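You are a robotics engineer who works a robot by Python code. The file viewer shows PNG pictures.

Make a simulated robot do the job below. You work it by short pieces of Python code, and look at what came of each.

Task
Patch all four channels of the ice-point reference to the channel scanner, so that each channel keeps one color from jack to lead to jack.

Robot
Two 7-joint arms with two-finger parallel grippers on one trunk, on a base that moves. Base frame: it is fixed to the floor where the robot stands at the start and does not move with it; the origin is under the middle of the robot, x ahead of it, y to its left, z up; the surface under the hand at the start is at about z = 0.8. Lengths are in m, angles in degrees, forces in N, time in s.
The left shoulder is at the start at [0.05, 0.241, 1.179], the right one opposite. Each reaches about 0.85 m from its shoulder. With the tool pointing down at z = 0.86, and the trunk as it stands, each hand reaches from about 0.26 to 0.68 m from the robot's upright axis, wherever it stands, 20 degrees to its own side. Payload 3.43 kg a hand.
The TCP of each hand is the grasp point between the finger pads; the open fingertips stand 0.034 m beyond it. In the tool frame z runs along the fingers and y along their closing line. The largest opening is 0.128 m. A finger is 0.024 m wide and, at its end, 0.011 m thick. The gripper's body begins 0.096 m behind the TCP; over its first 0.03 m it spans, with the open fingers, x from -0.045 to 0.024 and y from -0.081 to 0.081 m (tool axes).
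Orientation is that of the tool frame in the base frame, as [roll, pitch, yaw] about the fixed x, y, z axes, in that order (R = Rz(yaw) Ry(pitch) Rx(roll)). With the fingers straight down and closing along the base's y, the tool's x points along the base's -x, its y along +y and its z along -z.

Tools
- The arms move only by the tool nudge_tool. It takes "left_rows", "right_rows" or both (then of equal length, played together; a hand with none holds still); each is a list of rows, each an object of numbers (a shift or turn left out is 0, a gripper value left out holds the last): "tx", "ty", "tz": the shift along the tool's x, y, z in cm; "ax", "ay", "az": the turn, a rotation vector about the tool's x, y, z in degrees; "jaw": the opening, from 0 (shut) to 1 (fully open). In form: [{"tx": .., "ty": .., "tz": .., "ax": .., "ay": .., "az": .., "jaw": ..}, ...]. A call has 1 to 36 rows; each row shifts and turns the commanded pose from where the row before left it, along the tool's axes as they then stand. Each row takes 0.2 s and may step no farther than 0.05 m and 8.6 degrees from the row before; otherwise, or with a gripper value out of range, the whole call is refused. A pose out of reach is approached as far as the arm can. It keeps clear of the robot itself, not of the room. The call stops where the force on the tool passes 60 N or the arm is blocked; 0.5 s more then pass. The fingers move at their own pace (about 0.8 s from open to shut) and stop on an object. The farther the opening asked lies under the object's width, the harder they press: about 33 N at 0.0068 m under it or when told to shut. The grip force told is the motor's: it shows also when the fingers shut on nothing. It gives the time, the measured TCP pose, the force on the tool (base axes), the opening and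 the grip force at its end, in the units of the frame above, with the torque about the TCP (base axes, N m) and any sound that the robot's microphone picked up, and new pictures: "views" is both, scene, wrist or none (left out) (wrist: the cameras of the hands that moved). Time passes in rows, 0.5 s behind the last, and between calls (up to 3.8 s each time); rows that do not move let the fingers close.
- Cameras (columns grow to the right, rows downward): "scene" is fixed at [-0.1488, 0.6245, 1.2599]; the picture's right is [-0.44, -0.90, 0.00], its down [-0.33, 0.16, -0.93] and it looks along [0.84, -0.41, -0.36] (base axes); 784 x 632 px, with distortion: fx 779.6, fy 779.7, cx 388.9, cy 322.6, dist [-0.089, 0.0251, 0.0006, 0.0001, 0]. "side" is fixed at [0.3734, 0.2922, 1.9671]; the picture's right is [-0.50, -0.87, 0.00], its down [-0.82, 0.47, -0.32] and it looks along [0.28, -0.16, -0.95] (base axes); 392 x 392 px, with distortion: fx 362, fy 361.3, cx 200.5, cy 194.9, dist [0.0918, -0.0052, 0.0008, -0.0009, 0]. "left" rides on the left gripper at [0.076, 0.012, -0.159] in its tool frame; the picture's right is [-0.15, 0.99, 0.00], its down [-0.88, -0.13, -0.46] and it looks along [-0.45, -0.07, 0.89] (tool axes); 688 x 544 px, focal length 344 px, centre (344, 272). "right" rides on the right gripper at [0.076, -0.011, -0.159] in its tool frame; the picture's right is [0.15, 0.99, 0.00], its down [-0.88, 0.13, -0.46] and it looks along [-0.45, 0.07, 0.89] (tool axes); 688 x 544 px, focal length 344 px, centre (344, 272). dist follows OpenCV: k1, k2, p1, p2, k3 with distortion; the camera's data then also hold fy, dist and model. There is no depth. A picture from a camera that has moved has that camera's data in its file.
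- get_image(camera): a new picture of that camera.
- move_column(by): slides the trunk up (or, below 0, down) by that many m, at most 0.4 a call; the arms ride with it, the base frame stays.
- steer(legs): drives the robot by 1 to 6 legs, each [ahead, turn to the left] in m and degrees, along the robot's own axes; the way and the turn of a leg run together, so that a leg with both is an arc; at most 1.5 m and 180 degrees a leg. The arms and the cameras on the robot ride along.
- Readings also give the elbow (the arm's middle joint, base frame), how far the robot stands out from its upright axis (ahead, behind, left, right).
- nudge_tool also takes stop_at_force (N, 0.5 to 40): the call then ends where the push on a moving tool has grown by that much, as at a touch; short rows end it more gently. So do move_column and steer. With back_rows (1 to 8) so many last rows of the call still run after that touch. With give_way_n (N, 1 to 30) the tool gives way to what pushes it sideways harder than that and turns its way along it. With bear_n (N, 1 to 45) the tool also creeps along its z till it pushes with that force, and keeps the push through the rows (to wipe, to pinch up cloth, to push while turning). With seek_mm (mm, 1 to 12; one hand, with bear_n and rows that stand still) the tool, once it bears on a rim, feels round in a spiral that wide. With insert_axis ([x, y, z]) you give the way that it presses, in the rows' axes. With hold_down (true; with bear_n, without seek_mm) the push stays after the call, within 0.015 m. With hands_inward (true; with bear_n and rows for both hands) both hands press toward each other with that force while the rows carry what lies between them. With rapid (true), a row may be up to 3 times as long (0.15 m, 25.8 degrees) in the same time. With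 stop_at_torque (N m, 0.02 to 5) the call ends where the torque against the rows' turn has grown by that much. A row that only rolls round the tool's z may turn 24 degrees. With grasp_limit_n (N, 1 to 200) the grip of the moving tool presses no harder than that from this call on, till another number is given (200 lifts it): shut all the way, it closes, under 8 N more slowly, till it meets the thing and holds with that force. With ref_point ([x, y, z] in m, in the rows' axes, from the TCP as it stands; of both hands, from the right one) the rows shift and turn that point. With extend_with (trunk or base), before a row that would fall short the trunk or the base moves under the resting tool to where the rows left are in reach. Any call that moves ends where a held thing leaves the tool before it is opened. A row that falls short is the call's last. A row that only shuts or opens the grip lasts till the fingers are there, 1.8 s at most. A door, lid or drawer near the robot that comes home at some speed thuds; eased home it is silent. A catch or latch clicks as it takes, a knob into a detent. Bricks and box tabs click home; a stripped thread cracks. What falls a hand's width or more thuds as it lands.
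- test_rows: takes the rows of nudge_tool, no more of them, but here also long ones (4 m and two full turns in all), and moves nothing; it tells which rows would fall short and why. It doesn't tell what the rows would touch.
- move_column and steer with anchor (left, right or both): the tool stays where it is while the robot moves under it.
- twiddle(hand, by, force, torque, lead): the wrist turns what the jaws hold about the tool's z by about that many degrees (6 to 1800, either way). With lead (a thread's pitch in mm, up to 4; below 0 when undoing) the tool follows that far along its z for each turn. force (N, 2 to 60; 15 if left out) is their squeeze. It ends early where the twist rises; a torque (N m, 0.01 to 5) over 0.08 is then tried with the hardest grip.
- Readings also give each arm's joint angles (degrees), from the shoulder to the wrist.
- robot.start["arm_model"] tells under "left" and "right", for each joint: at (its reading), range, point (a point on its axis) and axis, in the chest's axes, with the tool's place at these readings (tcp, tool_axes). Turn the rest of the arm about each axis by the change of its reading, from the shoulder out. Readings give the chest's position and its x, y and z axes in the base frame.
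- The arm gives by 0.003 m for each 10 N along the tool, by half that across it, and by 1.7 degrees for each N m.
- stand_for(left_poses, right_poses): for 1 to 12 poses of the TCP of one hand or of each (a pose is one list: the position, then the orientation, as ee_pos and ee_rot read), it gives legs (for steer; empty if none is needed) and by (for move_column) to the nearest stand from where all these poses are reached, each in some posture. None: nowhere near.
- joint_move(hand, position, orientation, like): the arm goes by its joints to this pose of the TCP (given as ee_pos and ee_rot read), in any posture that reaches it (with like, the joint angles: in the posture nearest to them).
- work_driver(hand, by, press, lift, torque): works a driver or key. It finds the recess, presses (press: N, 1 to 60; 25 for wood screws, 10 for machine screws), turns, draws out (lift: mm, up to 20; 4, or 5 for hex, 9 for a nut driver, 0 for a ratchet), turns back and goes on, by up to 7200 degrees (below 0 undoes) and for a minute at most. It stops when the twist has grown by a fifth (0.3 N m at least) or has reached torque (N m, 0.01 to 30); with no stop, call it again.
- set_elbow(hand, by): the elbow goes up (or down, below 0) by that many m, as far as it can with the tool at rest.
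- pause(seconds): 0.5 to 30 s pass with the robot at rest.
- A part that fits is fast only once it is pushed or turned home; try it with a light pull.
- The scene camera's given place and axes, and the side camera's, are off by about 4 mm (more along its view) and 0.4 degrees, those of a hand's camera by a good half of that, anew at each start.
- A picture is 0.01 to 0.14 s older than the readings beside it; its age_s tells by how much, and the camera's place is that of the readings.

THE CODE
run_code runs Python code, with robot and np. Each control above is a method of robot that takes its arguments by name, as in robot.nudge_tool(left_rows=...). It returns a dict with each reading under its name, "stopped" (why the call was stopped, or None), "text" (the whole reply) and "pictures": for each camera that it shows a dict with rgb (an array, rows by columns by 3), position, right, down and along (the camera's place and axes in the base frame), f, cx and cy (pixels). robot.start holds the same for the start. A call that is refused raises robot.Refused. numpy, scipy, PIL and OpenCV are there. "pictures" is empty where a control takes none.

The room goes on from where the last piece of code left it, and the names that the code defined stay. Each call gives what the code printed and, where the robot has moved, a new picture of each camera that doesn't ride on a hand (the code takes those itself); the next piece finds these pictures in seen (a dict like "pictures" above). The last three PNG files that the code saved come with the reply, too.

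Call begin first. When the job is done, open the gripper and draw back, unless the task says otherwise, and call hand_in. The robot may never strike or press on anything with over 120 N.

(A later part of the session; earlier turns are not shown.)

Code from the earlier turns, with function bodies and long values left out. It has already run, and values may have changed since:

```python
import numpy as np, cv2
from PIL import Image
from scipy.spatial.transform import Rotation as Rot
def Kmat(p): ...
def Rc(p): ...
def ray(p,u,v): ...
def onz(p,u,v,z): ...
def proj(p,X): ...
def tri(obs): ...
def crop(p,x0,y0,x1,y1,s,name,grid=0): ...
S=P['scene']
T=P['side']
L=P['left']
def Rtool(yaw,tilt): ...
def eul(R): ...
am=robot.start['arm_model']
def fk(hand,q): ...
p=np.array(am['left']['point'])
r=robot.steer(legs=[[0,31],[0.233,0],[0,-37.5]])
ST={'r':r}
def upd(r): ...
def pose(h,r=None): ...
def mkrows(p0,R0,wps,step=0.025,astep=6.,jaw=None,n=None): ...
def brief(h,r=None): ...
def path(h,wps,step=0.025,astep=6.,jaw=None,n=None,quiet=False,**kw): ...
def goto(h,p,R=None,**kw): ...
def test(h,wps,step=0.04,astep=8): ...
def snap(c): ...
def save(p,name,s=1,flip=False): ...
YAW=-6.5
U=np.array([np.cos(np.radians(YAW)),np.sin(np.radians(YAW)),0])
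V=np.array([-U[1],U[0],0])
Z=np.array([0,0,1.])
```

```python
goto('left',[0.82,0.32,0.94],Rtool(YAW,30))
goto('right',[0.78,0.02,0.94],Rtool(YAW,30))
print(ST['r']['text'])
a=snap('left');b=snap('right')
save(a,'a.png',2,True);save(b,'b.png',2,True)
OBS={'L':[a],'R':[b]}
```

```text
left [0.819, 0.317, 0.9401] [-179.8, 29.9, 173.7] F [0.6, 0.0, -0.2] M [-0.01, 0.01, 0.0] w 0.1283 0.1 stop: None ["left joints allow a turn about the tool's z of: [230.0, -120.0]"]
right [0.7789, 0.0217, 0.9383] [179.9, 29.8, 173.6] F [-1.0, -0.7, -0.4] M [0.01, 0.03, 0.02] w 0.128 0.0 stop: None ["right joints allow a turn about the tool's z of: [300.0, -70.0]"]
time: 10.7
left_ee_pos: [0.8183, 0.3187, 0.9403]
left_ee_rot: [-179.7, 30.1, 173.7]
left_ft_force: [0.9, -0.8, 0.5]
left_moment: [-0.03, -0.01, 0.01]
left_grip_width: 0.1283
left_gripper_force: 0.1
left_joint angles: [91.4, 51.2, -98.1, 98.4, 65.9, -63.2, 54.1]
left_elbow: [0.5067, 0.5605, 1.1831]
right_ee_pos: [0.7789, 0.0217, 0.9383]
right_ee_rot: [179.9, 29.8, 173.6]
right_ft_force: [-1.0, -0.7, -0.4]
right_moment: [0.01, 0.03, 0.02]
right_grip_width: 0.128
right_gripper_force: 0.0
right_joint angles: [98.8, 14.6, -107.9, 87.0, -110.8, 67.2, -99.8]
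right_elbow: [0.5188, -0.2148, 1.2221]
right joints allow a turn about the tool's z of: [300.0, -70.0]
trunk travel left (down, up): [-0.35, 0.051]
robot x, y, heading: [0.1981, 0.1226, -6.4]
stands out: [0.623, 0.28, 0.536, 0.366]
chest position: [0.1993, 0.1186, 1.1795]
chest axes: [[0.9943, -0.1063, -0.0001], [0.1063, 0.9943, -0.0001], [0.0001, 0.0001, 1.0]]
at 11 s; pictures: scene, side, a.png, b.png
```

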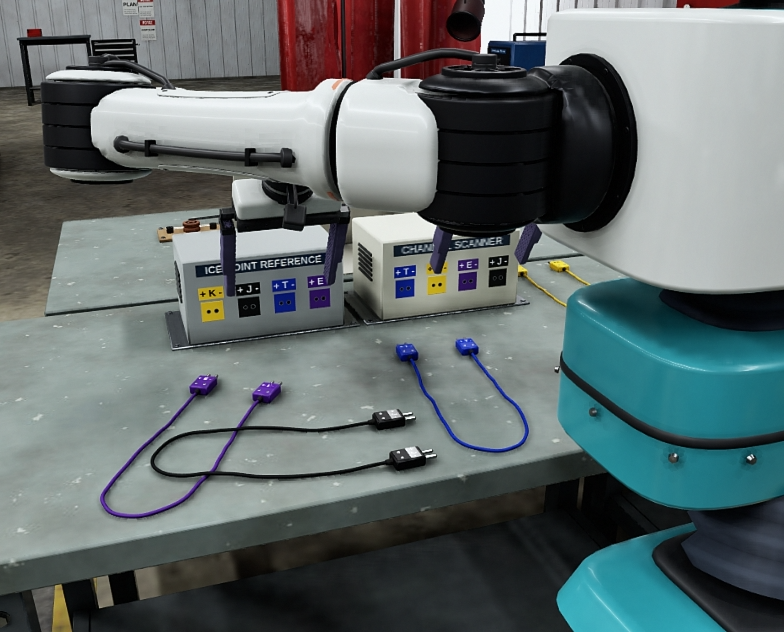

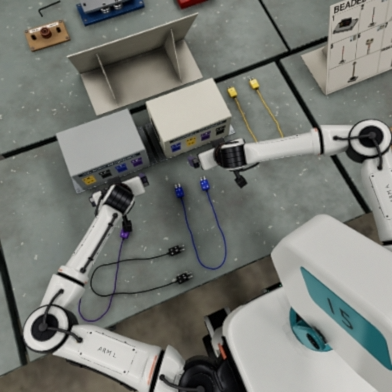

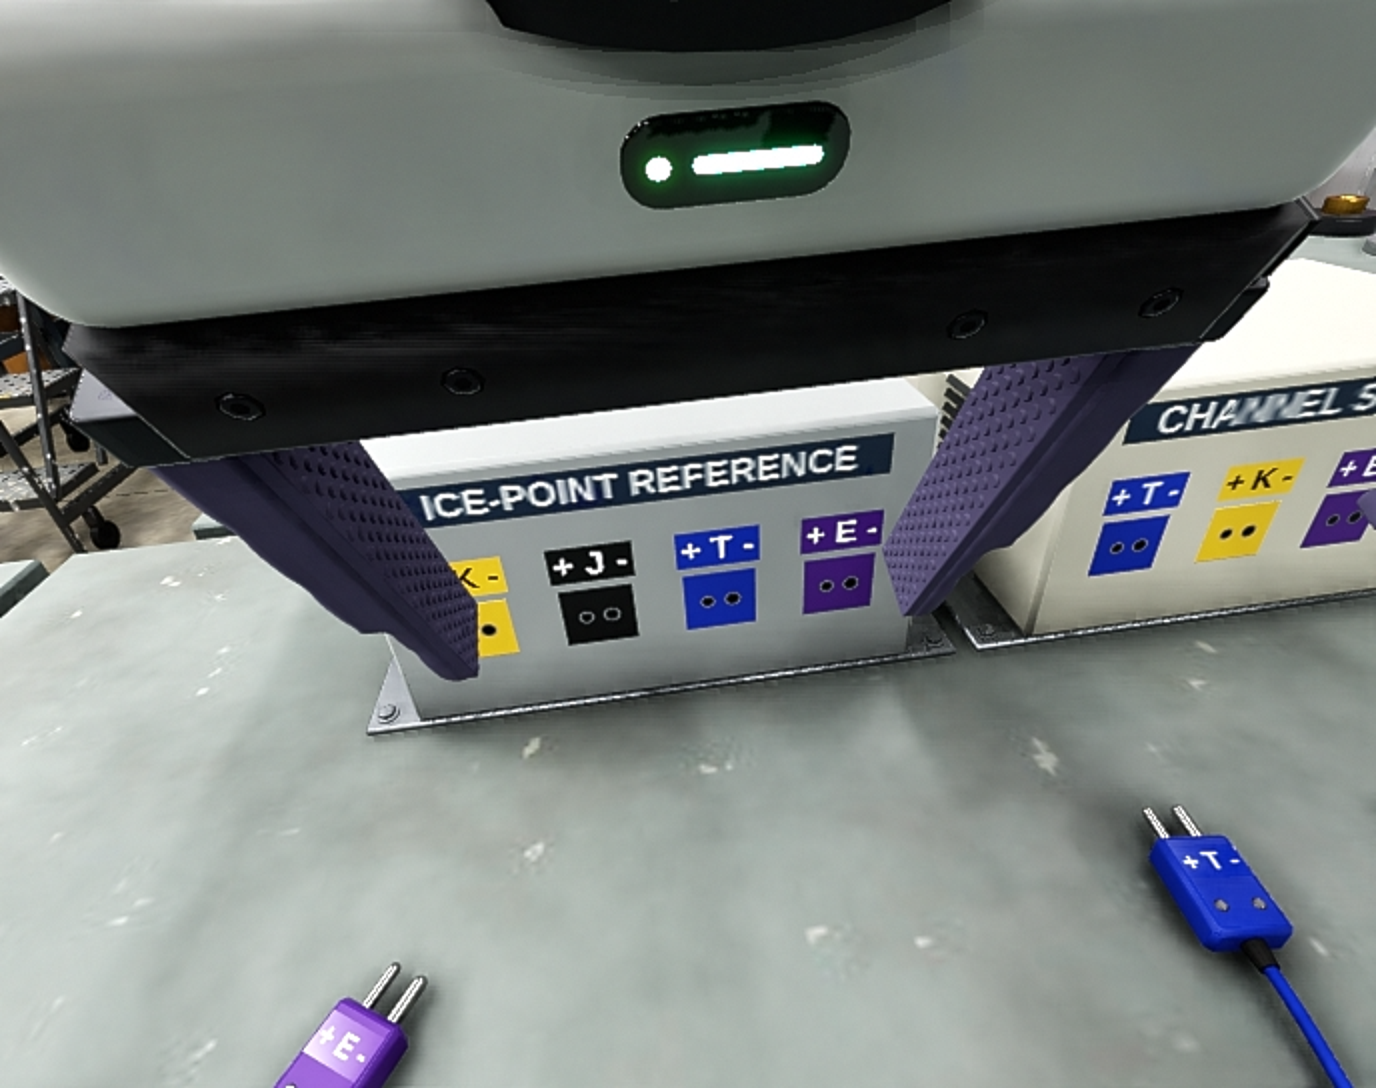

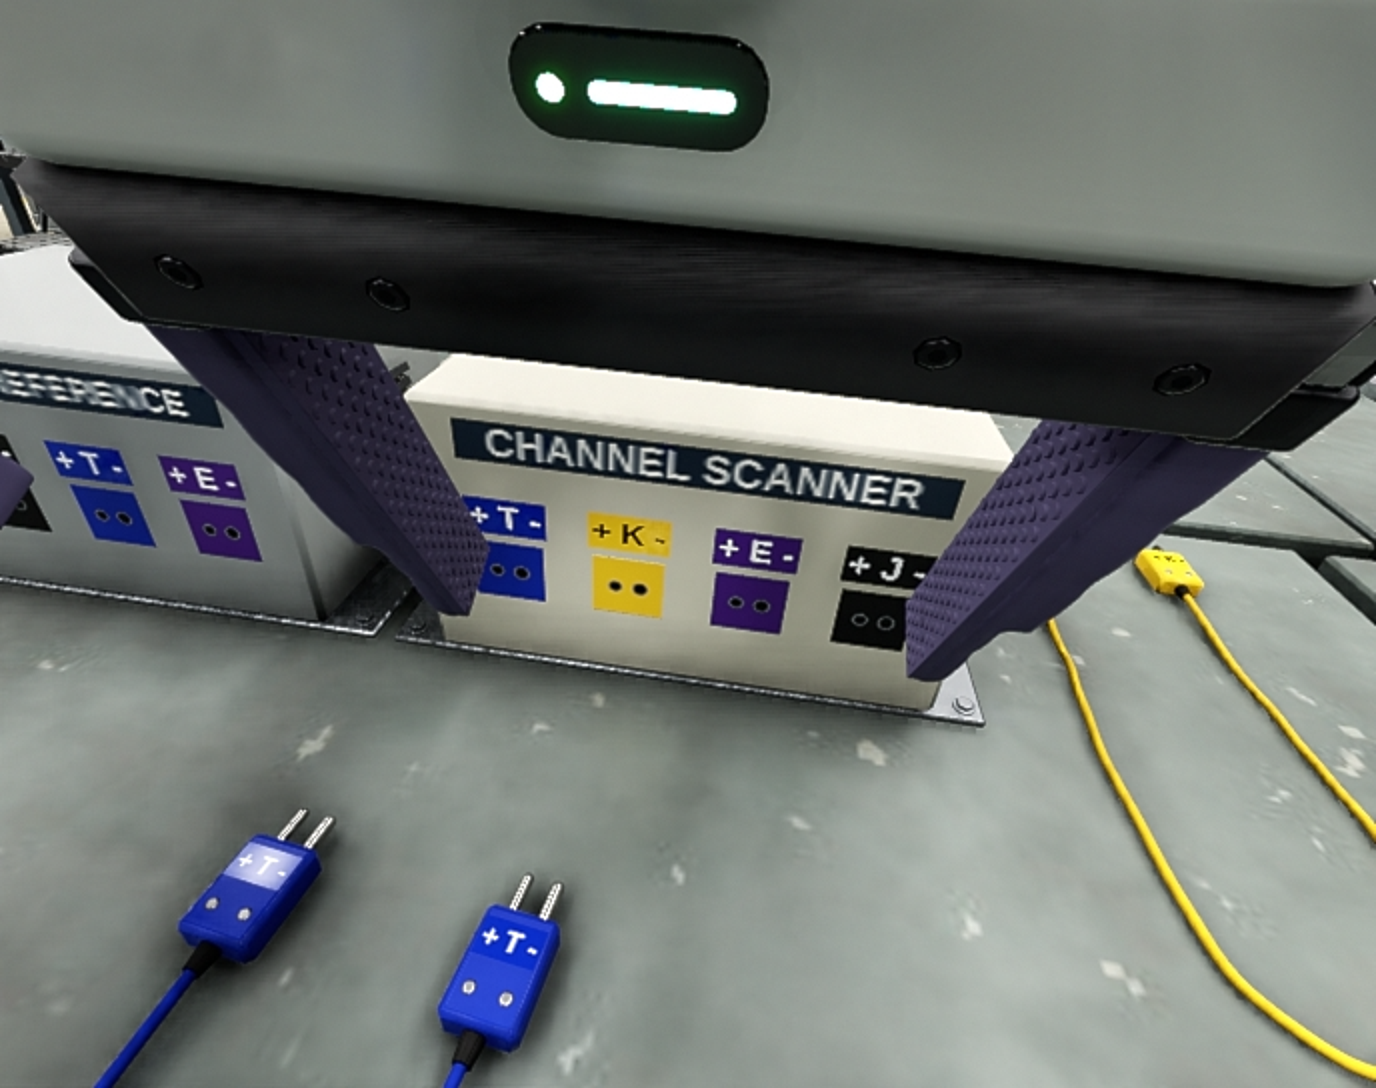

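```python
def F(u,v,z): # box frame: u along normal (0 at faces), v along faces (0 between refE and scT)
    return np.array([0.895,0.161,0])+u*U+v*V+z*Z
VL=[(-0.06,0.205,0.90,0,30),(-0.06,0.09,0.90,0,30),(-0.10,0.15,0.885,0,45),(-0.075,0.20,0.92,-20,20),(-0.075,0.12,0.92,18,22),(-0.14,0.15,0.95,0,35)]
for u,v,z,dy,t in VL:
    goto('left',F(u,v,z),Rtool(YAW+dy,t),stop_at_force=None) if False else goto('left',F(u,v,z),Rtool(YAW+dy,t))
    upd(robot.pause(seconds=0.6)); OBS['L'].append(snap('left'))
goto('left',F(-0.14,0.22,0.97),Rtool(YAW,30))
VR=[(-0.06,-0.205,0.90,0,30),(-0.06,-0.09,0.90,0,30),(-0.10,-0.15,0.885,0,45),(-0.075,-0.20,0.92,20,20),(-0.075,-0.12,0.92,-18,22),(-0.14,-0.15,0.95,0,35)]
for u,v,z,dy,t in VR:
    goto('right',F(u,v,z),Rtool(YAW+dy,t))
    upd(robot.pause(seconds=0.6)); OBS['R'].append(snap('right'))
def rect(p,O,e1,e2,a0,a1,b0,b1,res=0.00025):
    # plane picture: columns along e1 (a0..a1), rows along e2 (b0..b1)
    A,B=np.meshgrid(np.arange(a0,a1,res),np.arange(b0,b1,res))
    X=O+A[...,None]*e1+B[...,None]*e2
    if p.get('dist',None) is None:
        Xc=(X.reshape(-1,3)-p['position'])@Rc(p).T
        uv=np.c_[p['f']*Xc[:,0]/Xc[:,2]+p['cx'],p['f']*Xc[:,1]/Xc[:,2]+p['cy']]
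    else: uv=proj(p,X.reshape(-1,3))
    uv=uv.reshape(A.shape+(2,)).astype(np.float32)
    return cv2.remap(p['rgb'],uv[...,0],uv[...,1],cv2.INTER_CUBIC)
ims=[rect(p,F(0,0,0.862),-V,-Z,-0.27,-0.03,-0.04,0.022,0.0003) for p in OBS['L']]
Image.fromarray(np.vstack(ims)).save('a.png')
ims=[rect(p,F(0,0,0.862),-V,-Z,0.03,0.27,-0.04,0.022,0.0003) for p in OBS['R']]
Image.fromarray(np.vstack(ims)).save('b.png')
```

```text
left [0.8605, 0.3717, 0.8992] [179.8, 29.7, 173.4] F [-0.4, 0.0, -0.2] M [-0.02, -0.02, -0.02] w 0.1283 0.0 stop: None ["left joints allow a turn about the tool's z of: [220.0, -130.0]"]
left [0.8443, 0.2594, 0.9004] [-179.8, 30.1, 173.2] F [0.2, 0.5, -0.6] M [0.0, -0.02, -0.01] w 0.1283 0.1 stop: None ["left joints allow a turn about the tool's z of: [240.0, -120.0]"]
left [0.8116, 0.3185, 0.8871] [179.9, 45.0, 173.3] F [-1.1, -0.1, -0.1] M [0.03, 0.01, 0.02] w 0.1283 0.1 stop: None ["left joints allow a turn about the tool's z of: [280.0, -190.0]"]
left [0.8439, 0.3707, 0.9188] [-179.8, 20.1, 153.6] F [0.4, 0.0, 0.5] M [0.01, 0.01, 0.02] w 0.1283 0.0 stop: None ["left joints allow a turn about the tool's z of: [180.0, -160.0]"]
left [0.834, 0.2892, 0.9207] [180.0, 21.7, -167.9] F [-0.1, 0.2, 0.2] M [0.0, 0.01, 0.03] w 0.1283 0.1 stop: None ["left joints allow a turn about the tool's z of: [240.0, -100.0]"]
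left [0.7712, 0.3253, 0.9494] [179.5, 35.2, 173.0] F [-0.1, -0.6, 0.0] M [0.01, -0.01, 0.01] w 0.1283 0.0 stop: None ["left joints allow a turn about the tool's z of: [250.0, -110.0]"]
left [0.7821, 0.3938, 0.9701] [-179.4, 29.9, 173.6] F [-0.6, 0.0, -0.1] M [0.0, 0.01, 0.01] w 0.1283 0.1 stop: None ["left joints allow a turn about the tool's z of: [220.0, -120.0]"]
right [0.8127, -0.0373, 0.901] [-180.0, 30.1, 173.3] F [0.7, -0.1, 0.7] M [0.0, 0.0, 0.01] w 0.128 0.1 stop: None ["right joints allow a turn about the tool's z of: [310.0, -70.0]"]
right [0.8257, 0.0798, 0.9009] [-180.0, 30.2, 173.5] F [0.4, -0.4, -0.2] M [0.0, 0.01, 0.0] w 0.128 0.2 stop: None ["right joints allow a turn about the tool's z of: [300.0, -70.0]"]
right [0.7794, 0.0226, 0.8854] [179.6, 44.9, 173.6] F [-0.5, -0.8, -0.5] M [0.0, 0.01, -0.02] w 0.128 0.1 stop: None ["right joints allow a turn about the tool's z of: [280.0, -120.0]"]
right [0.7978, -0.0301, 0.9209] [-179.7, 20.0, -166.6] F [0.6, -0.1, 0.3] M [-0.01, -0.02, -0.02] w 0.128 0.0 stop: None ["right joints allow a turn about the tool's z of: [310.0, -30.0]"]
right [0.8064, 0.0512, 0.918] [-179.7, 22.0, 155.5] F [-0.7, 0.5, 0.4] M [0.03, 0.02, -0.03] w 0.128 0.1 stop: None ["right joints allow a turn about the tool's z of: [270.0, -70.0]"]
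right [0.7399, 0.0279, 0.9496] [179.5, 35.2, 173.5] F [0.4, -1.1, -0.7] M [0.03, -0.01, 0.0] w 0.128 0.1 stop: None ["right joints allow a turn about the tool's z of: [300.0, -100.0]"]
at 35 s; pictures: scene, side, a.png, b.png
```

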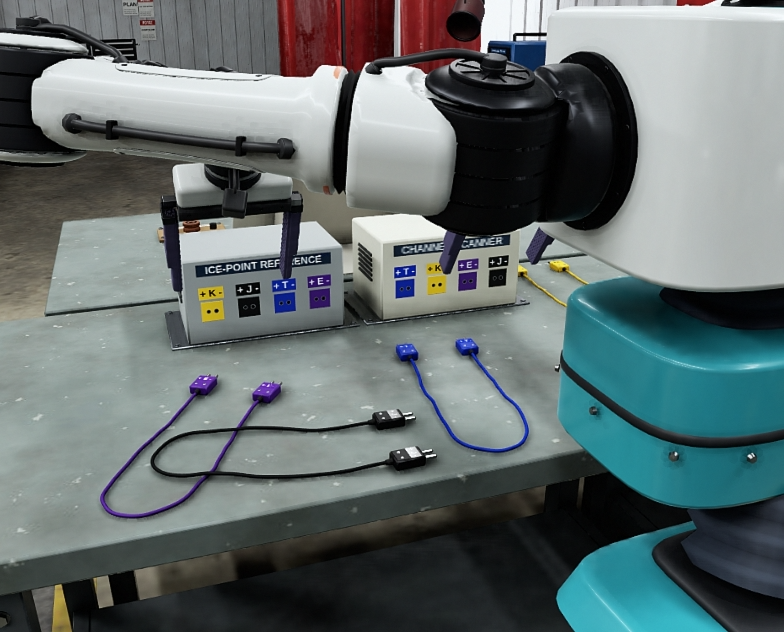

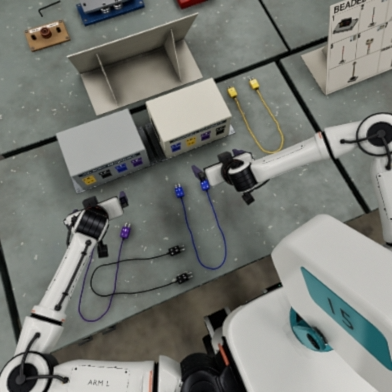

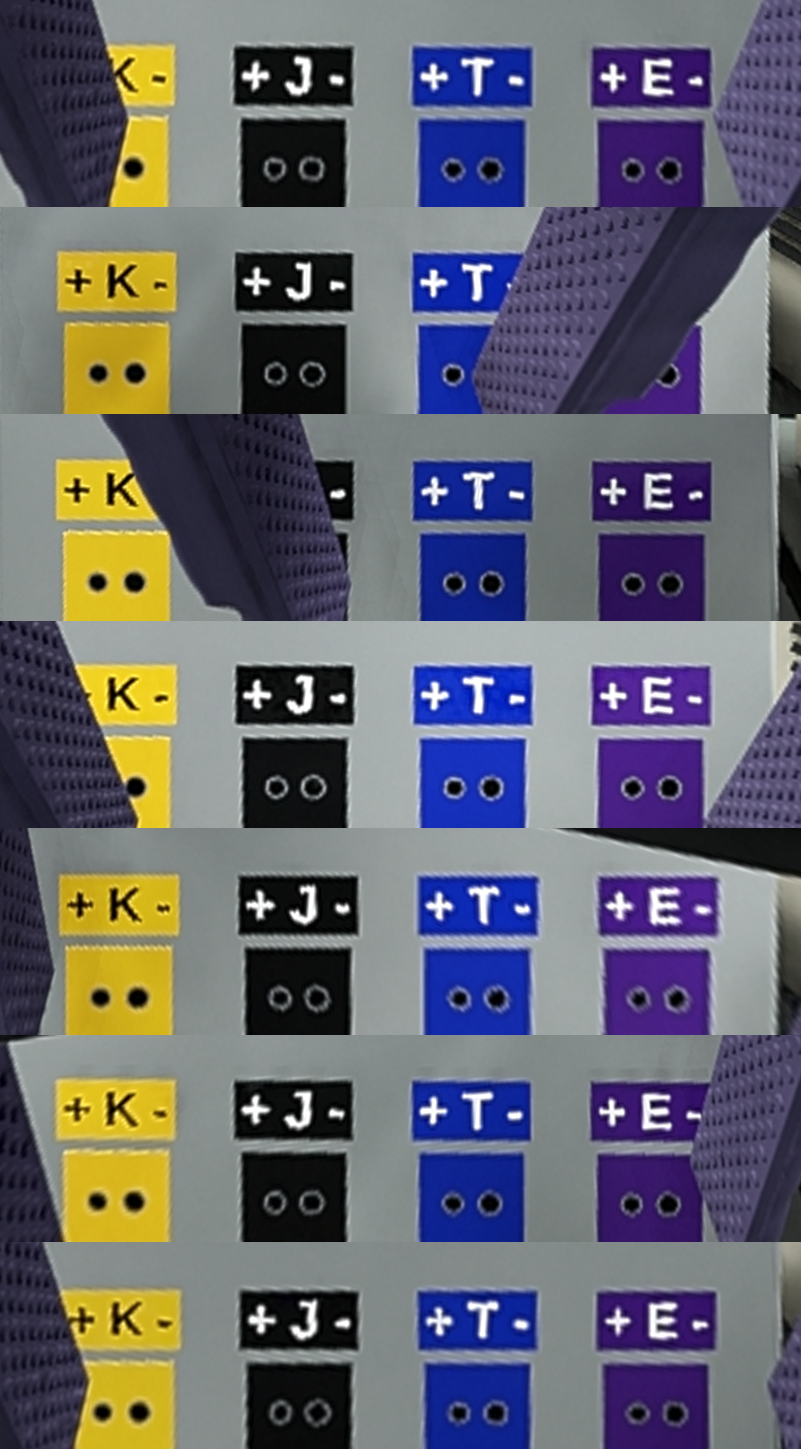

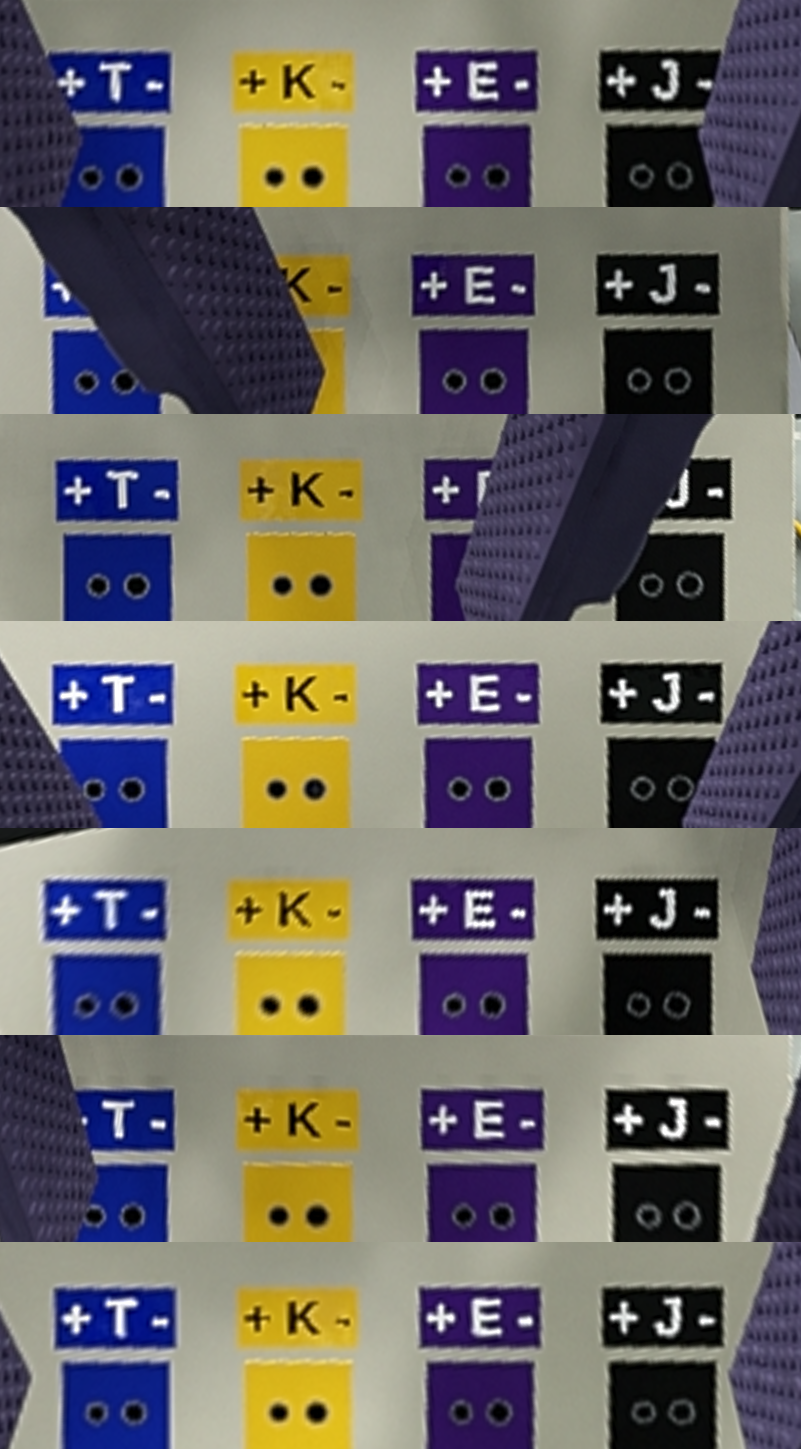

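```python
from scipy.optimize import least_squares
from scipy.ndimage import map_coordinates, gaussian_filter1d
# model per box: centre (u,v,z), yaw; shared: pitch, half square, label half width, label z0, z1
BX={'ref':np.array([0.,0.1285+0.0,0.851,0.]),'sc':np.array([0.,-0.1545,0.851,0.])}
BX['ref'][1]=0.27-0.0003*(116+294+472+651)/4
BX['sc'][1]=-0.03-0.0003*(111+294+477+661)/4
DIM=np.array([0.0540,0.016,0.018,0.0195,0.037])
print(BX)
def boxfr(b):
    a=np.radians(b[3]); u=np.cos(a)*U+np.sin(a)*V; v=np.cross(Z,u)
    return F(b[0],b[1],b[2]),u,v
def edgepts(dim):
    pt,hs,lw,l0,l1=dim; E=[]
    for j in range(4):
        c=(1.5-j)*pt
        for s in np.linspace(-.75,.75,5):
            E+= [(c+hs,s*hs,1,0),(c-hs,s*hs,1,0),(c+s*hs,-hs,0,1),(c+s*hs,hs,0,1),(c+s*lw,l1,0,1)]
        for s in (0.2,0.8):
            E+= [(c+lw,l0+(l1-l0)*s,1,0),(c-lw,l0+(l1-l0)*s,1,0)]
    return np.array(E)
def pj(c,X):
    Xc=(X-c['position'])@Rc(c).T
    return np.stack([c['f']*Xc[...,0]/Xc[...,2]+c['cx'],c['f']*Xc[...,1]/Xc[...,2]+c['cy']],-1)
def samp(img,uv): return np.stack([map_coordinates(img[...,k].astype(float),[uv[...,1],uv[...,0]],order=3,mode='nearest') for k in range(3)],-1)
def findedges(c,b,dim,rng=0.0025):
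    O,u,v=boxfr(b);E=edgepts(dim); s=np.arange(-rng,rng+1e-9,0.0001)
    X=O+E[:,0,None]*v+E[:,1,None]*Z; N=E[:,2,None]*v+E[:,3,None]*Z; Tn=np.cross(N,u)
    pr=sum(samp(c['rgb'],pj(c,X[:,None]+s[None,:,None]*N[:,None]+k*Tn[:,None])) for k in(-.0012,0,.0012))/3
    g=np.linalg.norm(gaussian_filter1d(pr,3,axis=1,order=1),axis=2)
    i=g.argmax(1); gm=g.max(1); uv=pj(c,X+s[i,None]*N)
    ok=(i>1)&(i<len(s)-2)&(gm>3.0)&(uv[:,0]>3)&(uv[:,0]<684)&(uv[:,1]>3)&(uv[:,1]<540)
    return np.where(ok)[0],uv[ok]
def adj(c,*ds):
    c=dict(c)
    for d in ds:  # d in camera axes: shift m, rot rad
        R=Rc(c).T; c['position']=c['position']+R@d[:3]; R=R@Rot.from_rotvec(d[3:]).as_matrix()
        c['right'],c['down'],c['along']=R.T
    return c
def orth(c):
    c=dict(c);u_,_,vt=np.linalg.svd(Rc(c));c['right'],c['down'],c['along']=u_@vt;return c
def eres(c,b,dim,idx,uv):
    O,u,v=boxfr(b);E=edgepts(dim)[idx]
    X=O+E[:,0,None]*v+E[:,1,None]*Z; Tn=E[:,3,None]*v+E[:,2,None]*Z
    a=pj(c,X);t=pj(c,X+0.001*Tn)-a;t/=np.linalg.norm(t,axis=1)[:,None]
    d=uv-a; return d[:,0]*t[:,1]-d[:,1]*t[:,0]
def pnoise(c,d): # pose noise about the TCP
    c=dict(c);Q=Rot.from_rotvec(d[3:]).as_matrix()
    c['position']=c['tp']+d[:3]+Q@(c['position']-c['tp']); c['right'],c['down'],c['along']=(Q@Rc(c).T).T
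    c['tp']=c['tp']+d[:3];c['tR']=Q@c['tR']
    return c
views=[('left','ref',orth(p)) for p in OBS['L']]+[('right','sc',orth(p)) for p in OBS['R']]
nv=len(views)
x=np.r_[BX['ref'],BX['sc'],DIM,np.zeros(12),np.zeros(6*nv)]
def unpack(x): return {'ref':x[:4],'sc':x[4:8]},x[8:13],{'left':x[13:19],'right':x[19:25]},x[25:].reshape(-1,6)
sg=np.r_[[.001]*3,[.003]*3]
for it,rng in enumerate((0.003,0.003,0.002,0.0012,0.001)):
    B,dim,HE,NS=unpack(x)
    D=[findedges(adj(pnoise(c,NS[i]),HE[h]),B[b],dim,rng) for i,(h,b,c) in enumerate(views)]
    def res(x):
        B,dim,HE,NS=unpack(x)
        e=np.concatenate([eres(adj(pnoise(c,NS[i]),HE[h]),B[b],dim,*D[i]) for i,(h,b,c) in enumerate(views)])/0.25
        e=np.sign(e)*np.sqrt(2*np.log1p(e*e/2))
        return np.r_[e,(NS/sg).ravel(),HE['left']/np.r_[[.002]*3,[.004]*3],HE['right']/np.r_[[.002]*3,[.004]*3]]
    s=least_squares(res,x,x_scale=np.r_[[.001]*3,.1,[.001]*3,.1,[.001]*(len(x)-8)],max_nfev=15);x=s.x
    print(it,s.cost,sum(len(d[0]) for d in D))
B,dim,HE,NS=unpack(x)
print(B,dim*1000);print({h:(v[:3]*1000,np.degrees(v[3:])) for h,v in HE.items()});print(np.c_[NS[:,:3]*1000,np.degrees(NS[:,3:])].round(2))
for b,nm in(('ref','a.png'),('sc','b.png')):
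    O,u,v=boxfr(B[b])
    ims=[rect(adj(pnoise(c,NS[i]),HE[h]),O,-v,-Z,-0.105,0.105,-0.04,0.02,0.0002) for i,(h,bb,c) in enumerate(views) if bb==b]
    m=np.median(ims,axis=0).astype(np.uint8).copy()
    for j in range(4):
        for sd in(-1,1):
            cv2.drawMarker(m,(int(round((0.105+(j-1.5)*dim[0]+sd*0.00555)/0.0002)),200),(255,0,0),cv2.MARKER_CROSS,9,1)
    Image.fromarray(m).resize((1575,450)).save(nm)
```

```text
{'ref': array([0.   , 0.155, 0.851, 0.   ]), 'sc': array([ 0.    , -0.1457,  0.851 ,  0.    ])}
0 1242.4738952551695 1496
1 861.4811655698867 1307
2 750.2101212868884 1088
3 677.1343634185024 1086
4 604.1306428924414 1083
{'ref': array([-0.0021,  0.1549,  0.843 , -0.3453]), 'sc': array([-0.0063, -0.1453,  0.846 , -0.1419])} [5.3891e+01 1.5687e+01 1.0791e+13 1.0095e+13 3.7838e+01]
{'left': (array([0.9334, 4.5704, 0.7301]), array([ 2.4986, -0.3552, -0.2198])), 'right': (array([-0.5459,  5.3008,  2.8563]), array([2.4123, 0.4435, 0.3468]))}
[[ 1.65 -0.81  0.19  0.03  0.22  0.07]
 [-0.95  0.2  -1.24  0.08  0.47 -0.04]
 [ 0.01 -0.18 -1.09 -0.12  0.44 -0.17]
 [-2.92  0.06  0.37 -0.04  0.33  0.05]
 [ 0.69 -0.11 -0.66 -0.36  0.04  0.3 ]
 [ 0.66  0.4  -0.87  0.36  0.14 -0.42]
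 [ 0.85  0.45  3.3   0.12  0.13  0.19]
 [ 1.01 -0.64  1.15  0.07  0.21 -0.08]
 [-0.02  0.13 -1.77 -0.08  0.42 -0.09]
 [-0.17  0.42 -1.88  0.13  0.37  0.1 ]
 [-2.56  0.2   0.9   0.07  0.32  0.03]
 [ 0.27  1.3  -0.4   0.45  0.08 -0.34]
 [ 0.27 -1.49  0.24 -0.38  0.21  0.36]
 [ 1.2   0.09  1.76  0.06  0.16  0.02]]
at 35 s; pictures: a.png, b.png
```

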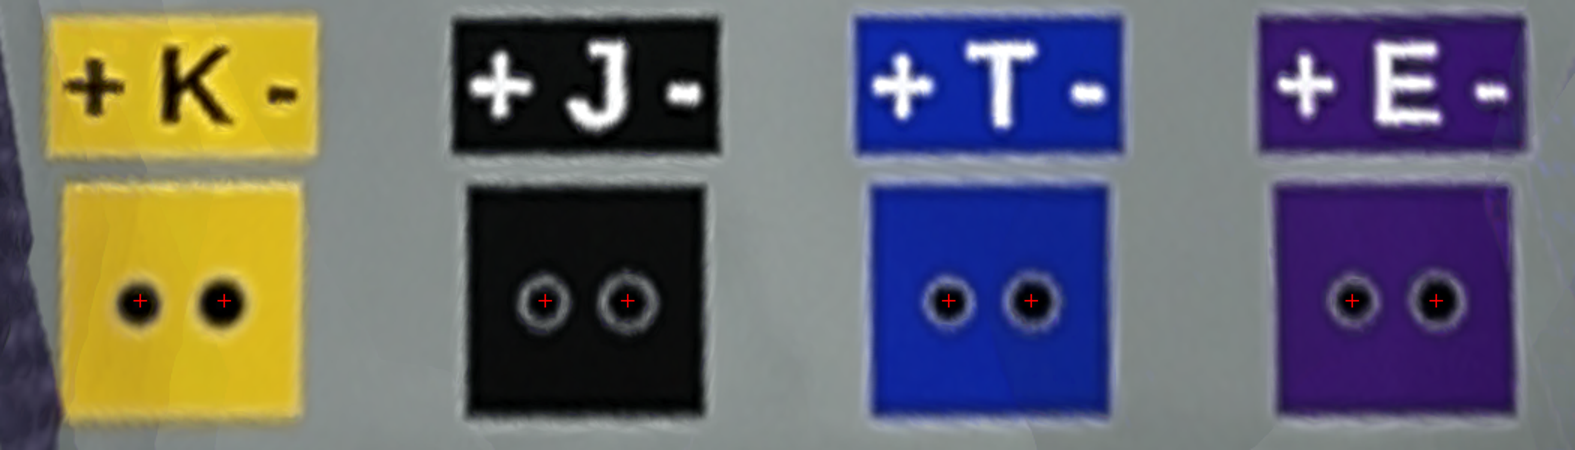

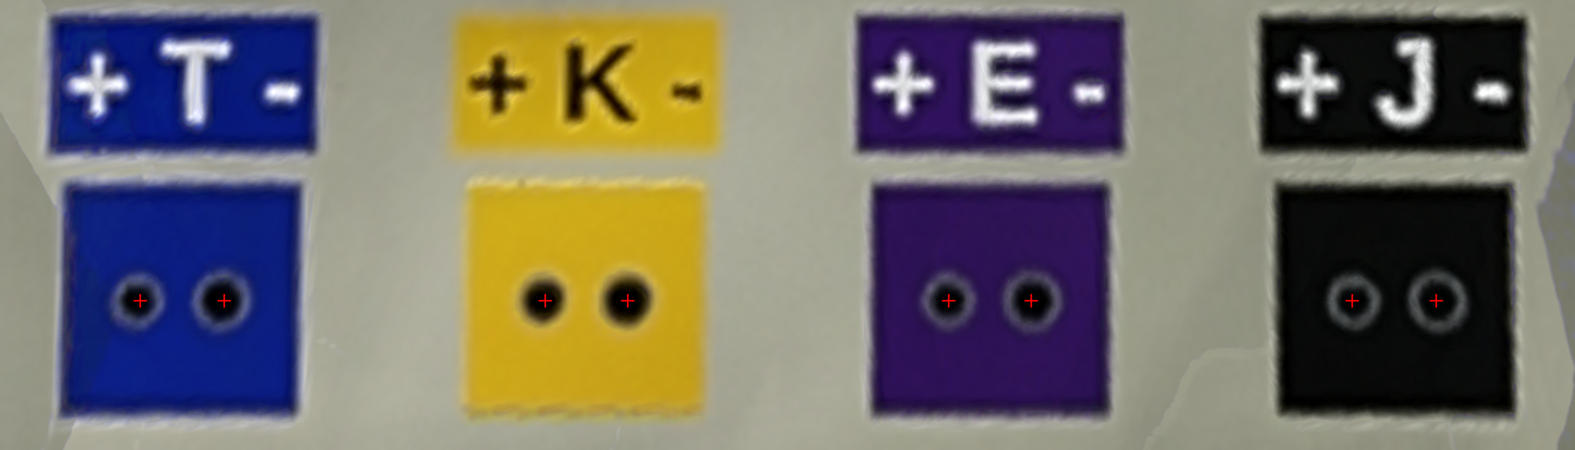

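```python
DIM=np.array([0.0539,0.0158,0.0178,0.0195,0.0378])
x=np.r_[BX['ref'],BX['sc'],DIM,np.zeros(12),np.zeros(6*nv)]
x[6]=0.850
for it,rng in enumerate((0.003,0.0025,0.0015,0.001,0.001)):
    B,dim,HE,NS=unpack(x)
    D=[findedges(adj(pnoise(c,NS[i]),HE[h]),B[b],dim,rng) for i,(h,b,c) in enumerate(views)]
    def res(x):
        B,dim,HE,NS=unpack(x)
        e=np.concatenate([eres(adj(pnoise(c,NS[i]),HE[h]),B[b],dim,*D[i]) for i,(h,b,c) in enumerate(views)])/0.3
        e=np.sign(e)*np.sqrt(2*np.log1p(e*e/2))
        return np.r_[e,(NS/sg).ravel(),HE['left']/np.r_[[.002]*3,[.004]*3],HE['right']/np.r_[[.002]*3,[.004]*3],(dim-DIM)/0.0005]
    s=least_squares(res,x,x_scale=np.r_[[.001]*3,.1,[.001]*3,.1,[.001]*(len(x)-8)],max_nfev=15);x=s.x
    print(it,s.cost,sum(len(d[0]) for d in D))
B,dim,HE,NS=unpack(x)
print(B,dim*1000);print({h:(v[:3]*1000,np.degrees(v[3:])) for h,v in HE.items()});print(np.c_[NS[:,:3]*1000,np.degrees(NS[:,3:])].round(2))
for b,nm in(('ref','a.png'),('sc','b.png')):
    O,u,v=boxfr(B[b])
    ims=[rect(adj(pnoise(c,NS[i]),HE[h]),O,-v,-Z,-0.13,0.13,-0.09,0.06,0.0002) for i,(h,bb,c) in enumerate(views) if bb==b]
    m=np.median(ims,axis=0).astype(np.uint8).copy()
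    Image.fromarray(m).save(nm)
```

```text
0 908.249748718657 1499
1 782.1759103606728 1507
2 694.5343352230001 1495
3 555.9320611470522 1486
4 561.9844880200346 1486
{'ref': array([-0.0015,  0.155 ,  0.8444, -0.4822]), 'sc': array([-0.0055, -0.1454,  0.8476, -0.1542])} [53.8662 15.6449 17.8025 19.5    37.6604]
{'left': (array([0.7214, 4.0106, 0.1543]), array([ 2.0876, -0.2584, -0.1015])), 'right': (array([-0.447 ,  4.3388,  2.3255]), array([1.8618, 0.3785, 0.3126]))}
[[ 1.5  -0.8   0.1   0.03  0.19  0.04]
 [-0.98  0.16 -0.75  0.11  0.43  0.05]
 [ 0.17 -0.22 -1.09 -0.11  0.39 -0.2 ]
 [-2.8   0.03  0.28 -0.06  0.24  0.07]
 [ 0.68  0.2  -0.68 -0.33 -0.02  0.2 ]
 [ 0.67  0.23 -0.89  0.31  0.1  -0.35]
 [ 0.76  0.42  3.04  0.12  0.15  0.17]
 [ 0.81 -0.53  1.08  0.02  0.2  -0.1 ]
 [-0.07  0.17 -1.38 -0.08  0.34 -0.13]
 [-0.31  0.32 -1.54  0.15  0.22  0.17]
 [-1.93  0.17  0.68  0.07  0.26  0.01]
 [ 0.3   1.02 -0.5   0.4   0.05 -0.26]
 [ 0.29 -1.33  0.29 -0.29  0.16  0.3 ]
 [ 0.9   0.19  1.37  0.04  0.16  0.  ]]
at 35 s; pictures: a.png, b.png
```

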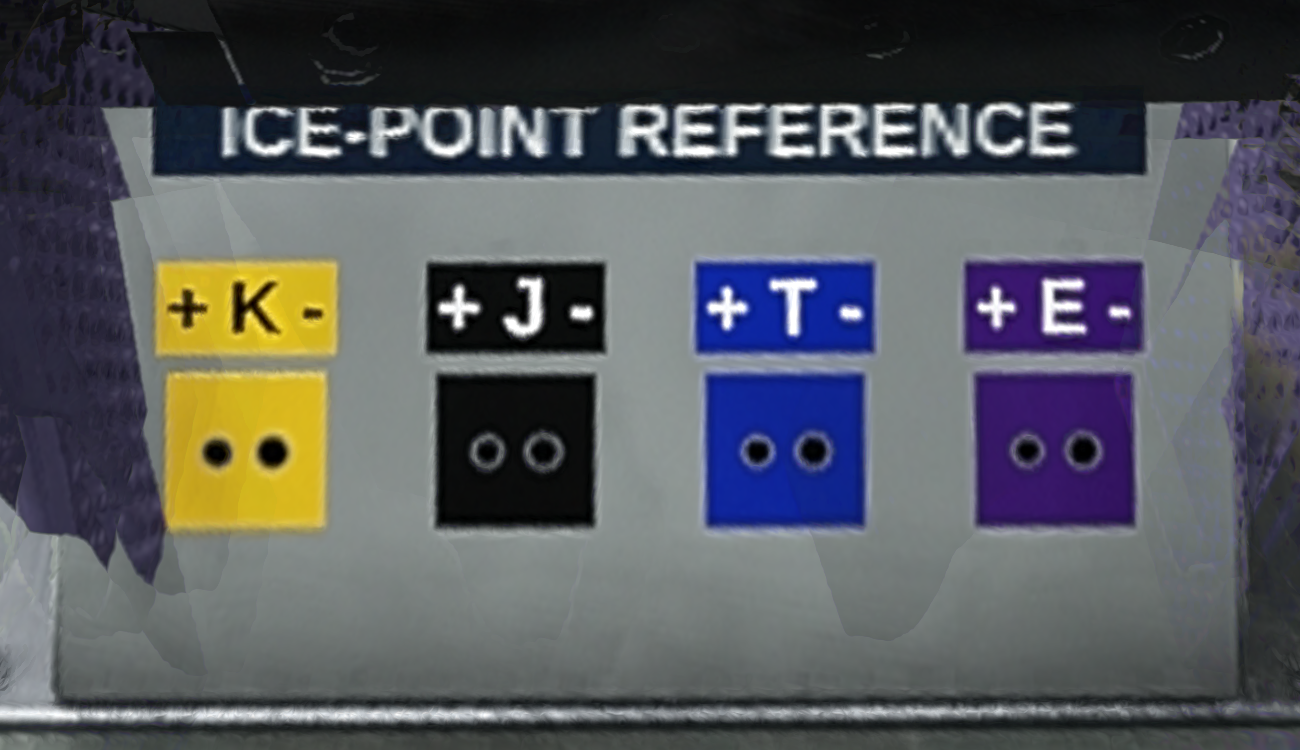

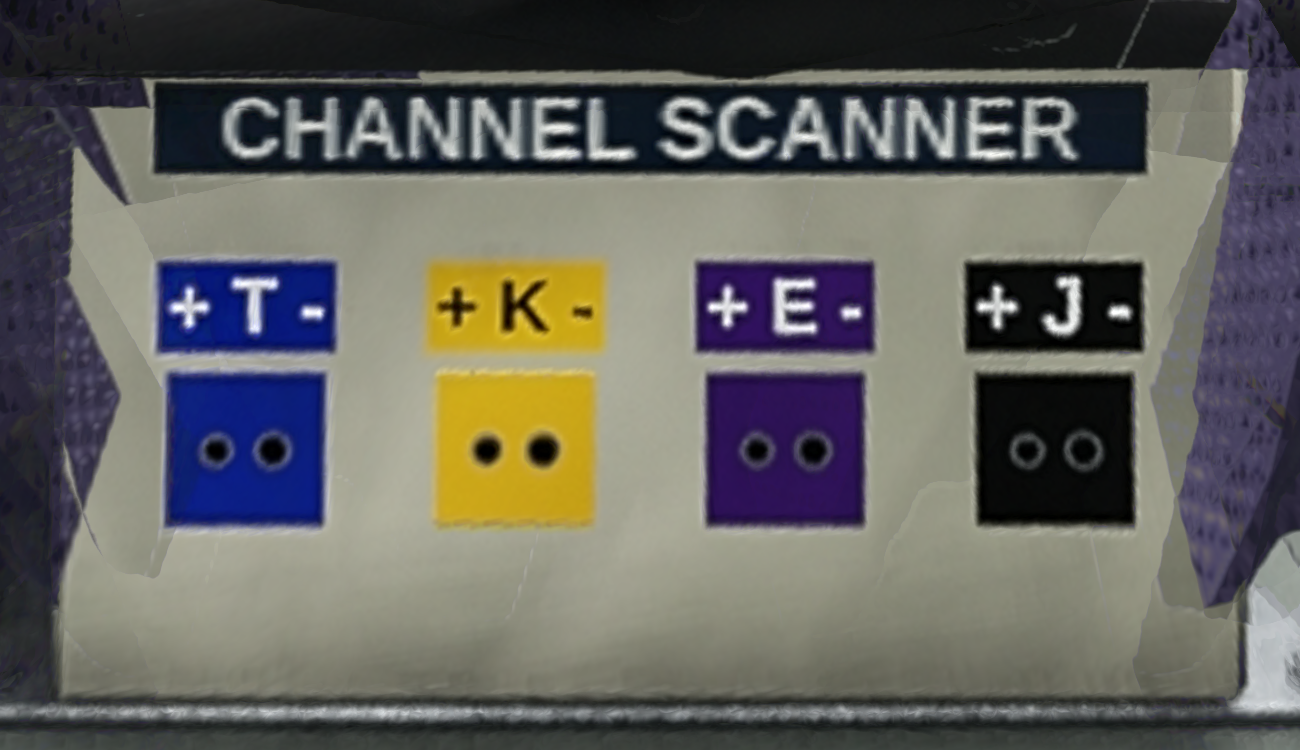

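```python
def edgepts(dim):
    pt,hs,lw,l0,l1,hh,dl=dim; E=[]
    for j in range(4):
        c=(1.5-j)*pt
        for s in np.linspace(-.75,.75,5):
            E+= [(c+hs,s*hs,1,0,0),(c-hs,s*hs,1,0,0),(c+s*hs,-hh,0,1,0),(c+s*hs,hh,0,1,0),(c+s*lw,l1,0,1,dl),(c+s*lw,l0,0,1,dl)]
        for s in (0.15,0.5,0.85):
            E+= [(c+lw,l0+(l1-l0)*s,1,0,dl),(c-lw,l0+(l1-l0)*s,1,0,dl)]
    return np.array(E)
def findedges(c,b,dim,rng=0.0025):
    O,u,v=boxfr(b);E=edgepts(dim); s=np.arange(-rng,rng+1e-9,0.00005)
    X=O+E[:,0,None]*v+E[:,1,None]*Z+E[:,4,None]*u; N=E[:,2,None]*v+E[:,3,None]*Z; Tn=np.cross(N,u)
    pr=sum(samp(c['rgb'],pj(c,X[:,None]+s[None,:,None]*N[:,None]+k*Tn[:,None])) for k in(-.0012,0,.0012))/3
    g=np.linalg.norm(gaussian_filter1d(pr,4,axis=1,order=1),axis=2)
    i=g.argmax(1); gm=g.max(1); uv=pj(c,X+s[i,None]*N)
    ok=(i>1)&(i<len(s)-2)&(gm>1.5)&(uv[:,0]>3)&(uv[:,0]<684)&(uv[:,1]>3)&(uv[:,1]<540)
    return np.where(ok)[0],uv[ok]
def eres(c,b,dim,idx,uv):
    O,u,v=boxfr(b);E=edgepts(dim)[idx]
    X=O+E[:,0,None]*v+E[:,1,None]*Z+E[:,4,None]*u; Tn=E[:,3,None]*v+E[:,2,None]*Z
    a=pj(c,X);t=pj(c,X+0.001*Tn)-a;t/=np.linalg.norm(t,axis=1)[:,None]
    d=uv-a; return d[:,0]*t[:,1]-d[:,1]*t[:,0]
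DIM=np.r_[dim,dim[1],0.]
x=np.r_[x[:8],DIM,x[13:]]
def unpack(x): return {'ref':x[:4],'sc':x[4:8]},x[8:15],{'left':x[15:21],'right':x[21:27]},x[27:].reshape(-1,6)
for it,rng in enumerate((0.0015,0.001,0.001)):
    B,dim,HE,NS=unpack(x)
    D=[findedges(adj(pnoise(c,NS[i]),HE[h]),B[b],dim,rng) for i,(h,b,c) in enumerate(views)]
    def res(x):
        B,dim,HE,NS=unpack(x)
        e=np.concatenate([eres(adj(pnoise(c,NS[i]),HE[h]),B[b],dim,*D[i]) for i,(h,b,c) in enumerate(views)])/0.3
        e=np.sign(e)*np.sqrt(2*np.log1p(e*e/2))
        return np.r_[e,(NS/sg).ravel(),HE['left']/np.r_[[.002]*3,[.004]*3],HE['right']/np.r_[[.002]*3,[.004]*3],(dim-DIM)/0.002]
    s=least_squares(res,x,x_scale=np.r_[[.001]*3,.1,[.001]*3,.1,[.001]*(len(x)-8)],max_nfev=15);x=s.x
    print(it,s.cost,sum(len(d[0]) for d in D))
B,dim,HE,NS=unpack(x)
print(B,dim*1000);print({h:(v[:3]*1000,np.degrees(v[3:])) for h,v in HE.items()});print(np.c_[NS[:,:3]*1000,np.degrees(NS[:,3:])].round(2))
```

```text
0 362.65123548750216 1868
1 285.0022071756181 1855
2 282.68926534697033 1854
{'ref': array([-0.0003,  0.1556,  0.8522, -0.2782]), 'sc': array([-0.0043, -0.1456,  0.855 , -0.1803])} [53.5444 15.7557 17.7204 19.0639 36.6474 14.7682 -0.4061]
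{'left': (array([ 0.8896,  0.4825, -1.1417]), array([ 0.075 , -0.0371, -0.0504])), 'right': (array([-0.0035,  1.1344,  1.2343]), array([-0.0772,  0.1165,  0.1968]))}
[[ 0.34 -0.52 -0.11 -0.04 -0.02  0.03]
 [-0.8   0.06  0.25 -0.08  0.09 -0.08]
 [ 0.57 -0.07 -0.08 -0.07  0.08 -0.1 ]
 [-0.74 -0.23 -0.22 -0.02 -0.06  0.1 ]
 [ 0.69  0.4  -0.59  0.04 -0.03 -0.07]
 [-0.01 -0.32 -0.13 -0.04  0.02 -0.04]
 [-0.05  0.69  0.87  0.11 -0.05  0.16]
 [-0.16 -0.48  0.43  0.02 -0.04 -0.08]
 [ 0.25  0.18 -0.3   0.04  0.06  0.02]
 [-0.06  0.1  -0.49  0.02 -0.06  0.03]
 [ 0.02  0.    0.29  0.02 -0.01 -0.  ]
 [-0.03  0.69 -0.1   0.02  0.05  0.02]
 [ 0.02 -0.78  0.7  -0.01 -0.02 -0.  ]
 [-0.05  0.28 -0.53  0.01  0.01  0.01]]
at 35 s; pictures: none, as the robot has not moved
```

```python
def snapc(h):
    return adj(orth(snap(h)),HE[h])
def settle(t=0.5): return upd(robot.pause(seconds=t))
b2=np.array([0.738,0.066,0.807])
PB=[]
goto('right',b2+np.array([-0.03,0.0,0.09]),Rtool(-13,25),jaw=0.5);settle();PB.append(snapc('right'))
goto('right',b2+np.array([0.06,0.0,0.075]),Rtool(-13,3),jaw=0.5);settle();PB.append(snapc('right'))
goto('right',b2+np.array([-0.02,0.0,0.065]),Rtool(-13,45),jaw=0.5);settle();PB.append(snapc('right'))
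e1=np.array([np.sin(np.radians(-13)),-np.cos(np.radians(-13)),0]);e2=-np.array([np.cos(np.radians(-13)),np.sin(np.radians(-13)),0])
ims=[rect(p,np.array([0.738,0.066,0.813]),e1,e2,-0.03,0.03,-0.05,0.05,0.000125) for p in PB]
Image.fromarray(np.hstack(ims)).save('a.png')
save(PB[0],'b.png',2,True);save(PB[1],'c.png',2,True)
```

```text
right [0.7074, 0.0646, 0.8984] [180.0, 24.9, 166.7] F [0.0, -0.9, 0.2] M [-0.01, -0.04, 0.05] w 0.0638 0.1 stop: None ["right joints allow a turn about the tool's z of: [290.0, -90.0]"]
right [0.7994, 0.0678, 0.8814] [-179.7, 3.3, 167.3] F [0.1, -0.8, -0.5] M [-0.02, -0.02, -0.02] w 0.0638 0.1 stop: None ["right joints allow a turn about the tool's z of: [310.0, -40.0]"]
right [0.7182, 0.0642, 0.8716] [179.4, 44.9, 166.2] F [-0.1, -0.3, 0.3] M [0.05, -0.02, 0.03] w 0.0638 0.1 stop: None ["right joints allow a turn about the tool's z of: [260.0, -80.0]"]
at 42 s; pictures: scene, side, a.png, b.png, c.png
```

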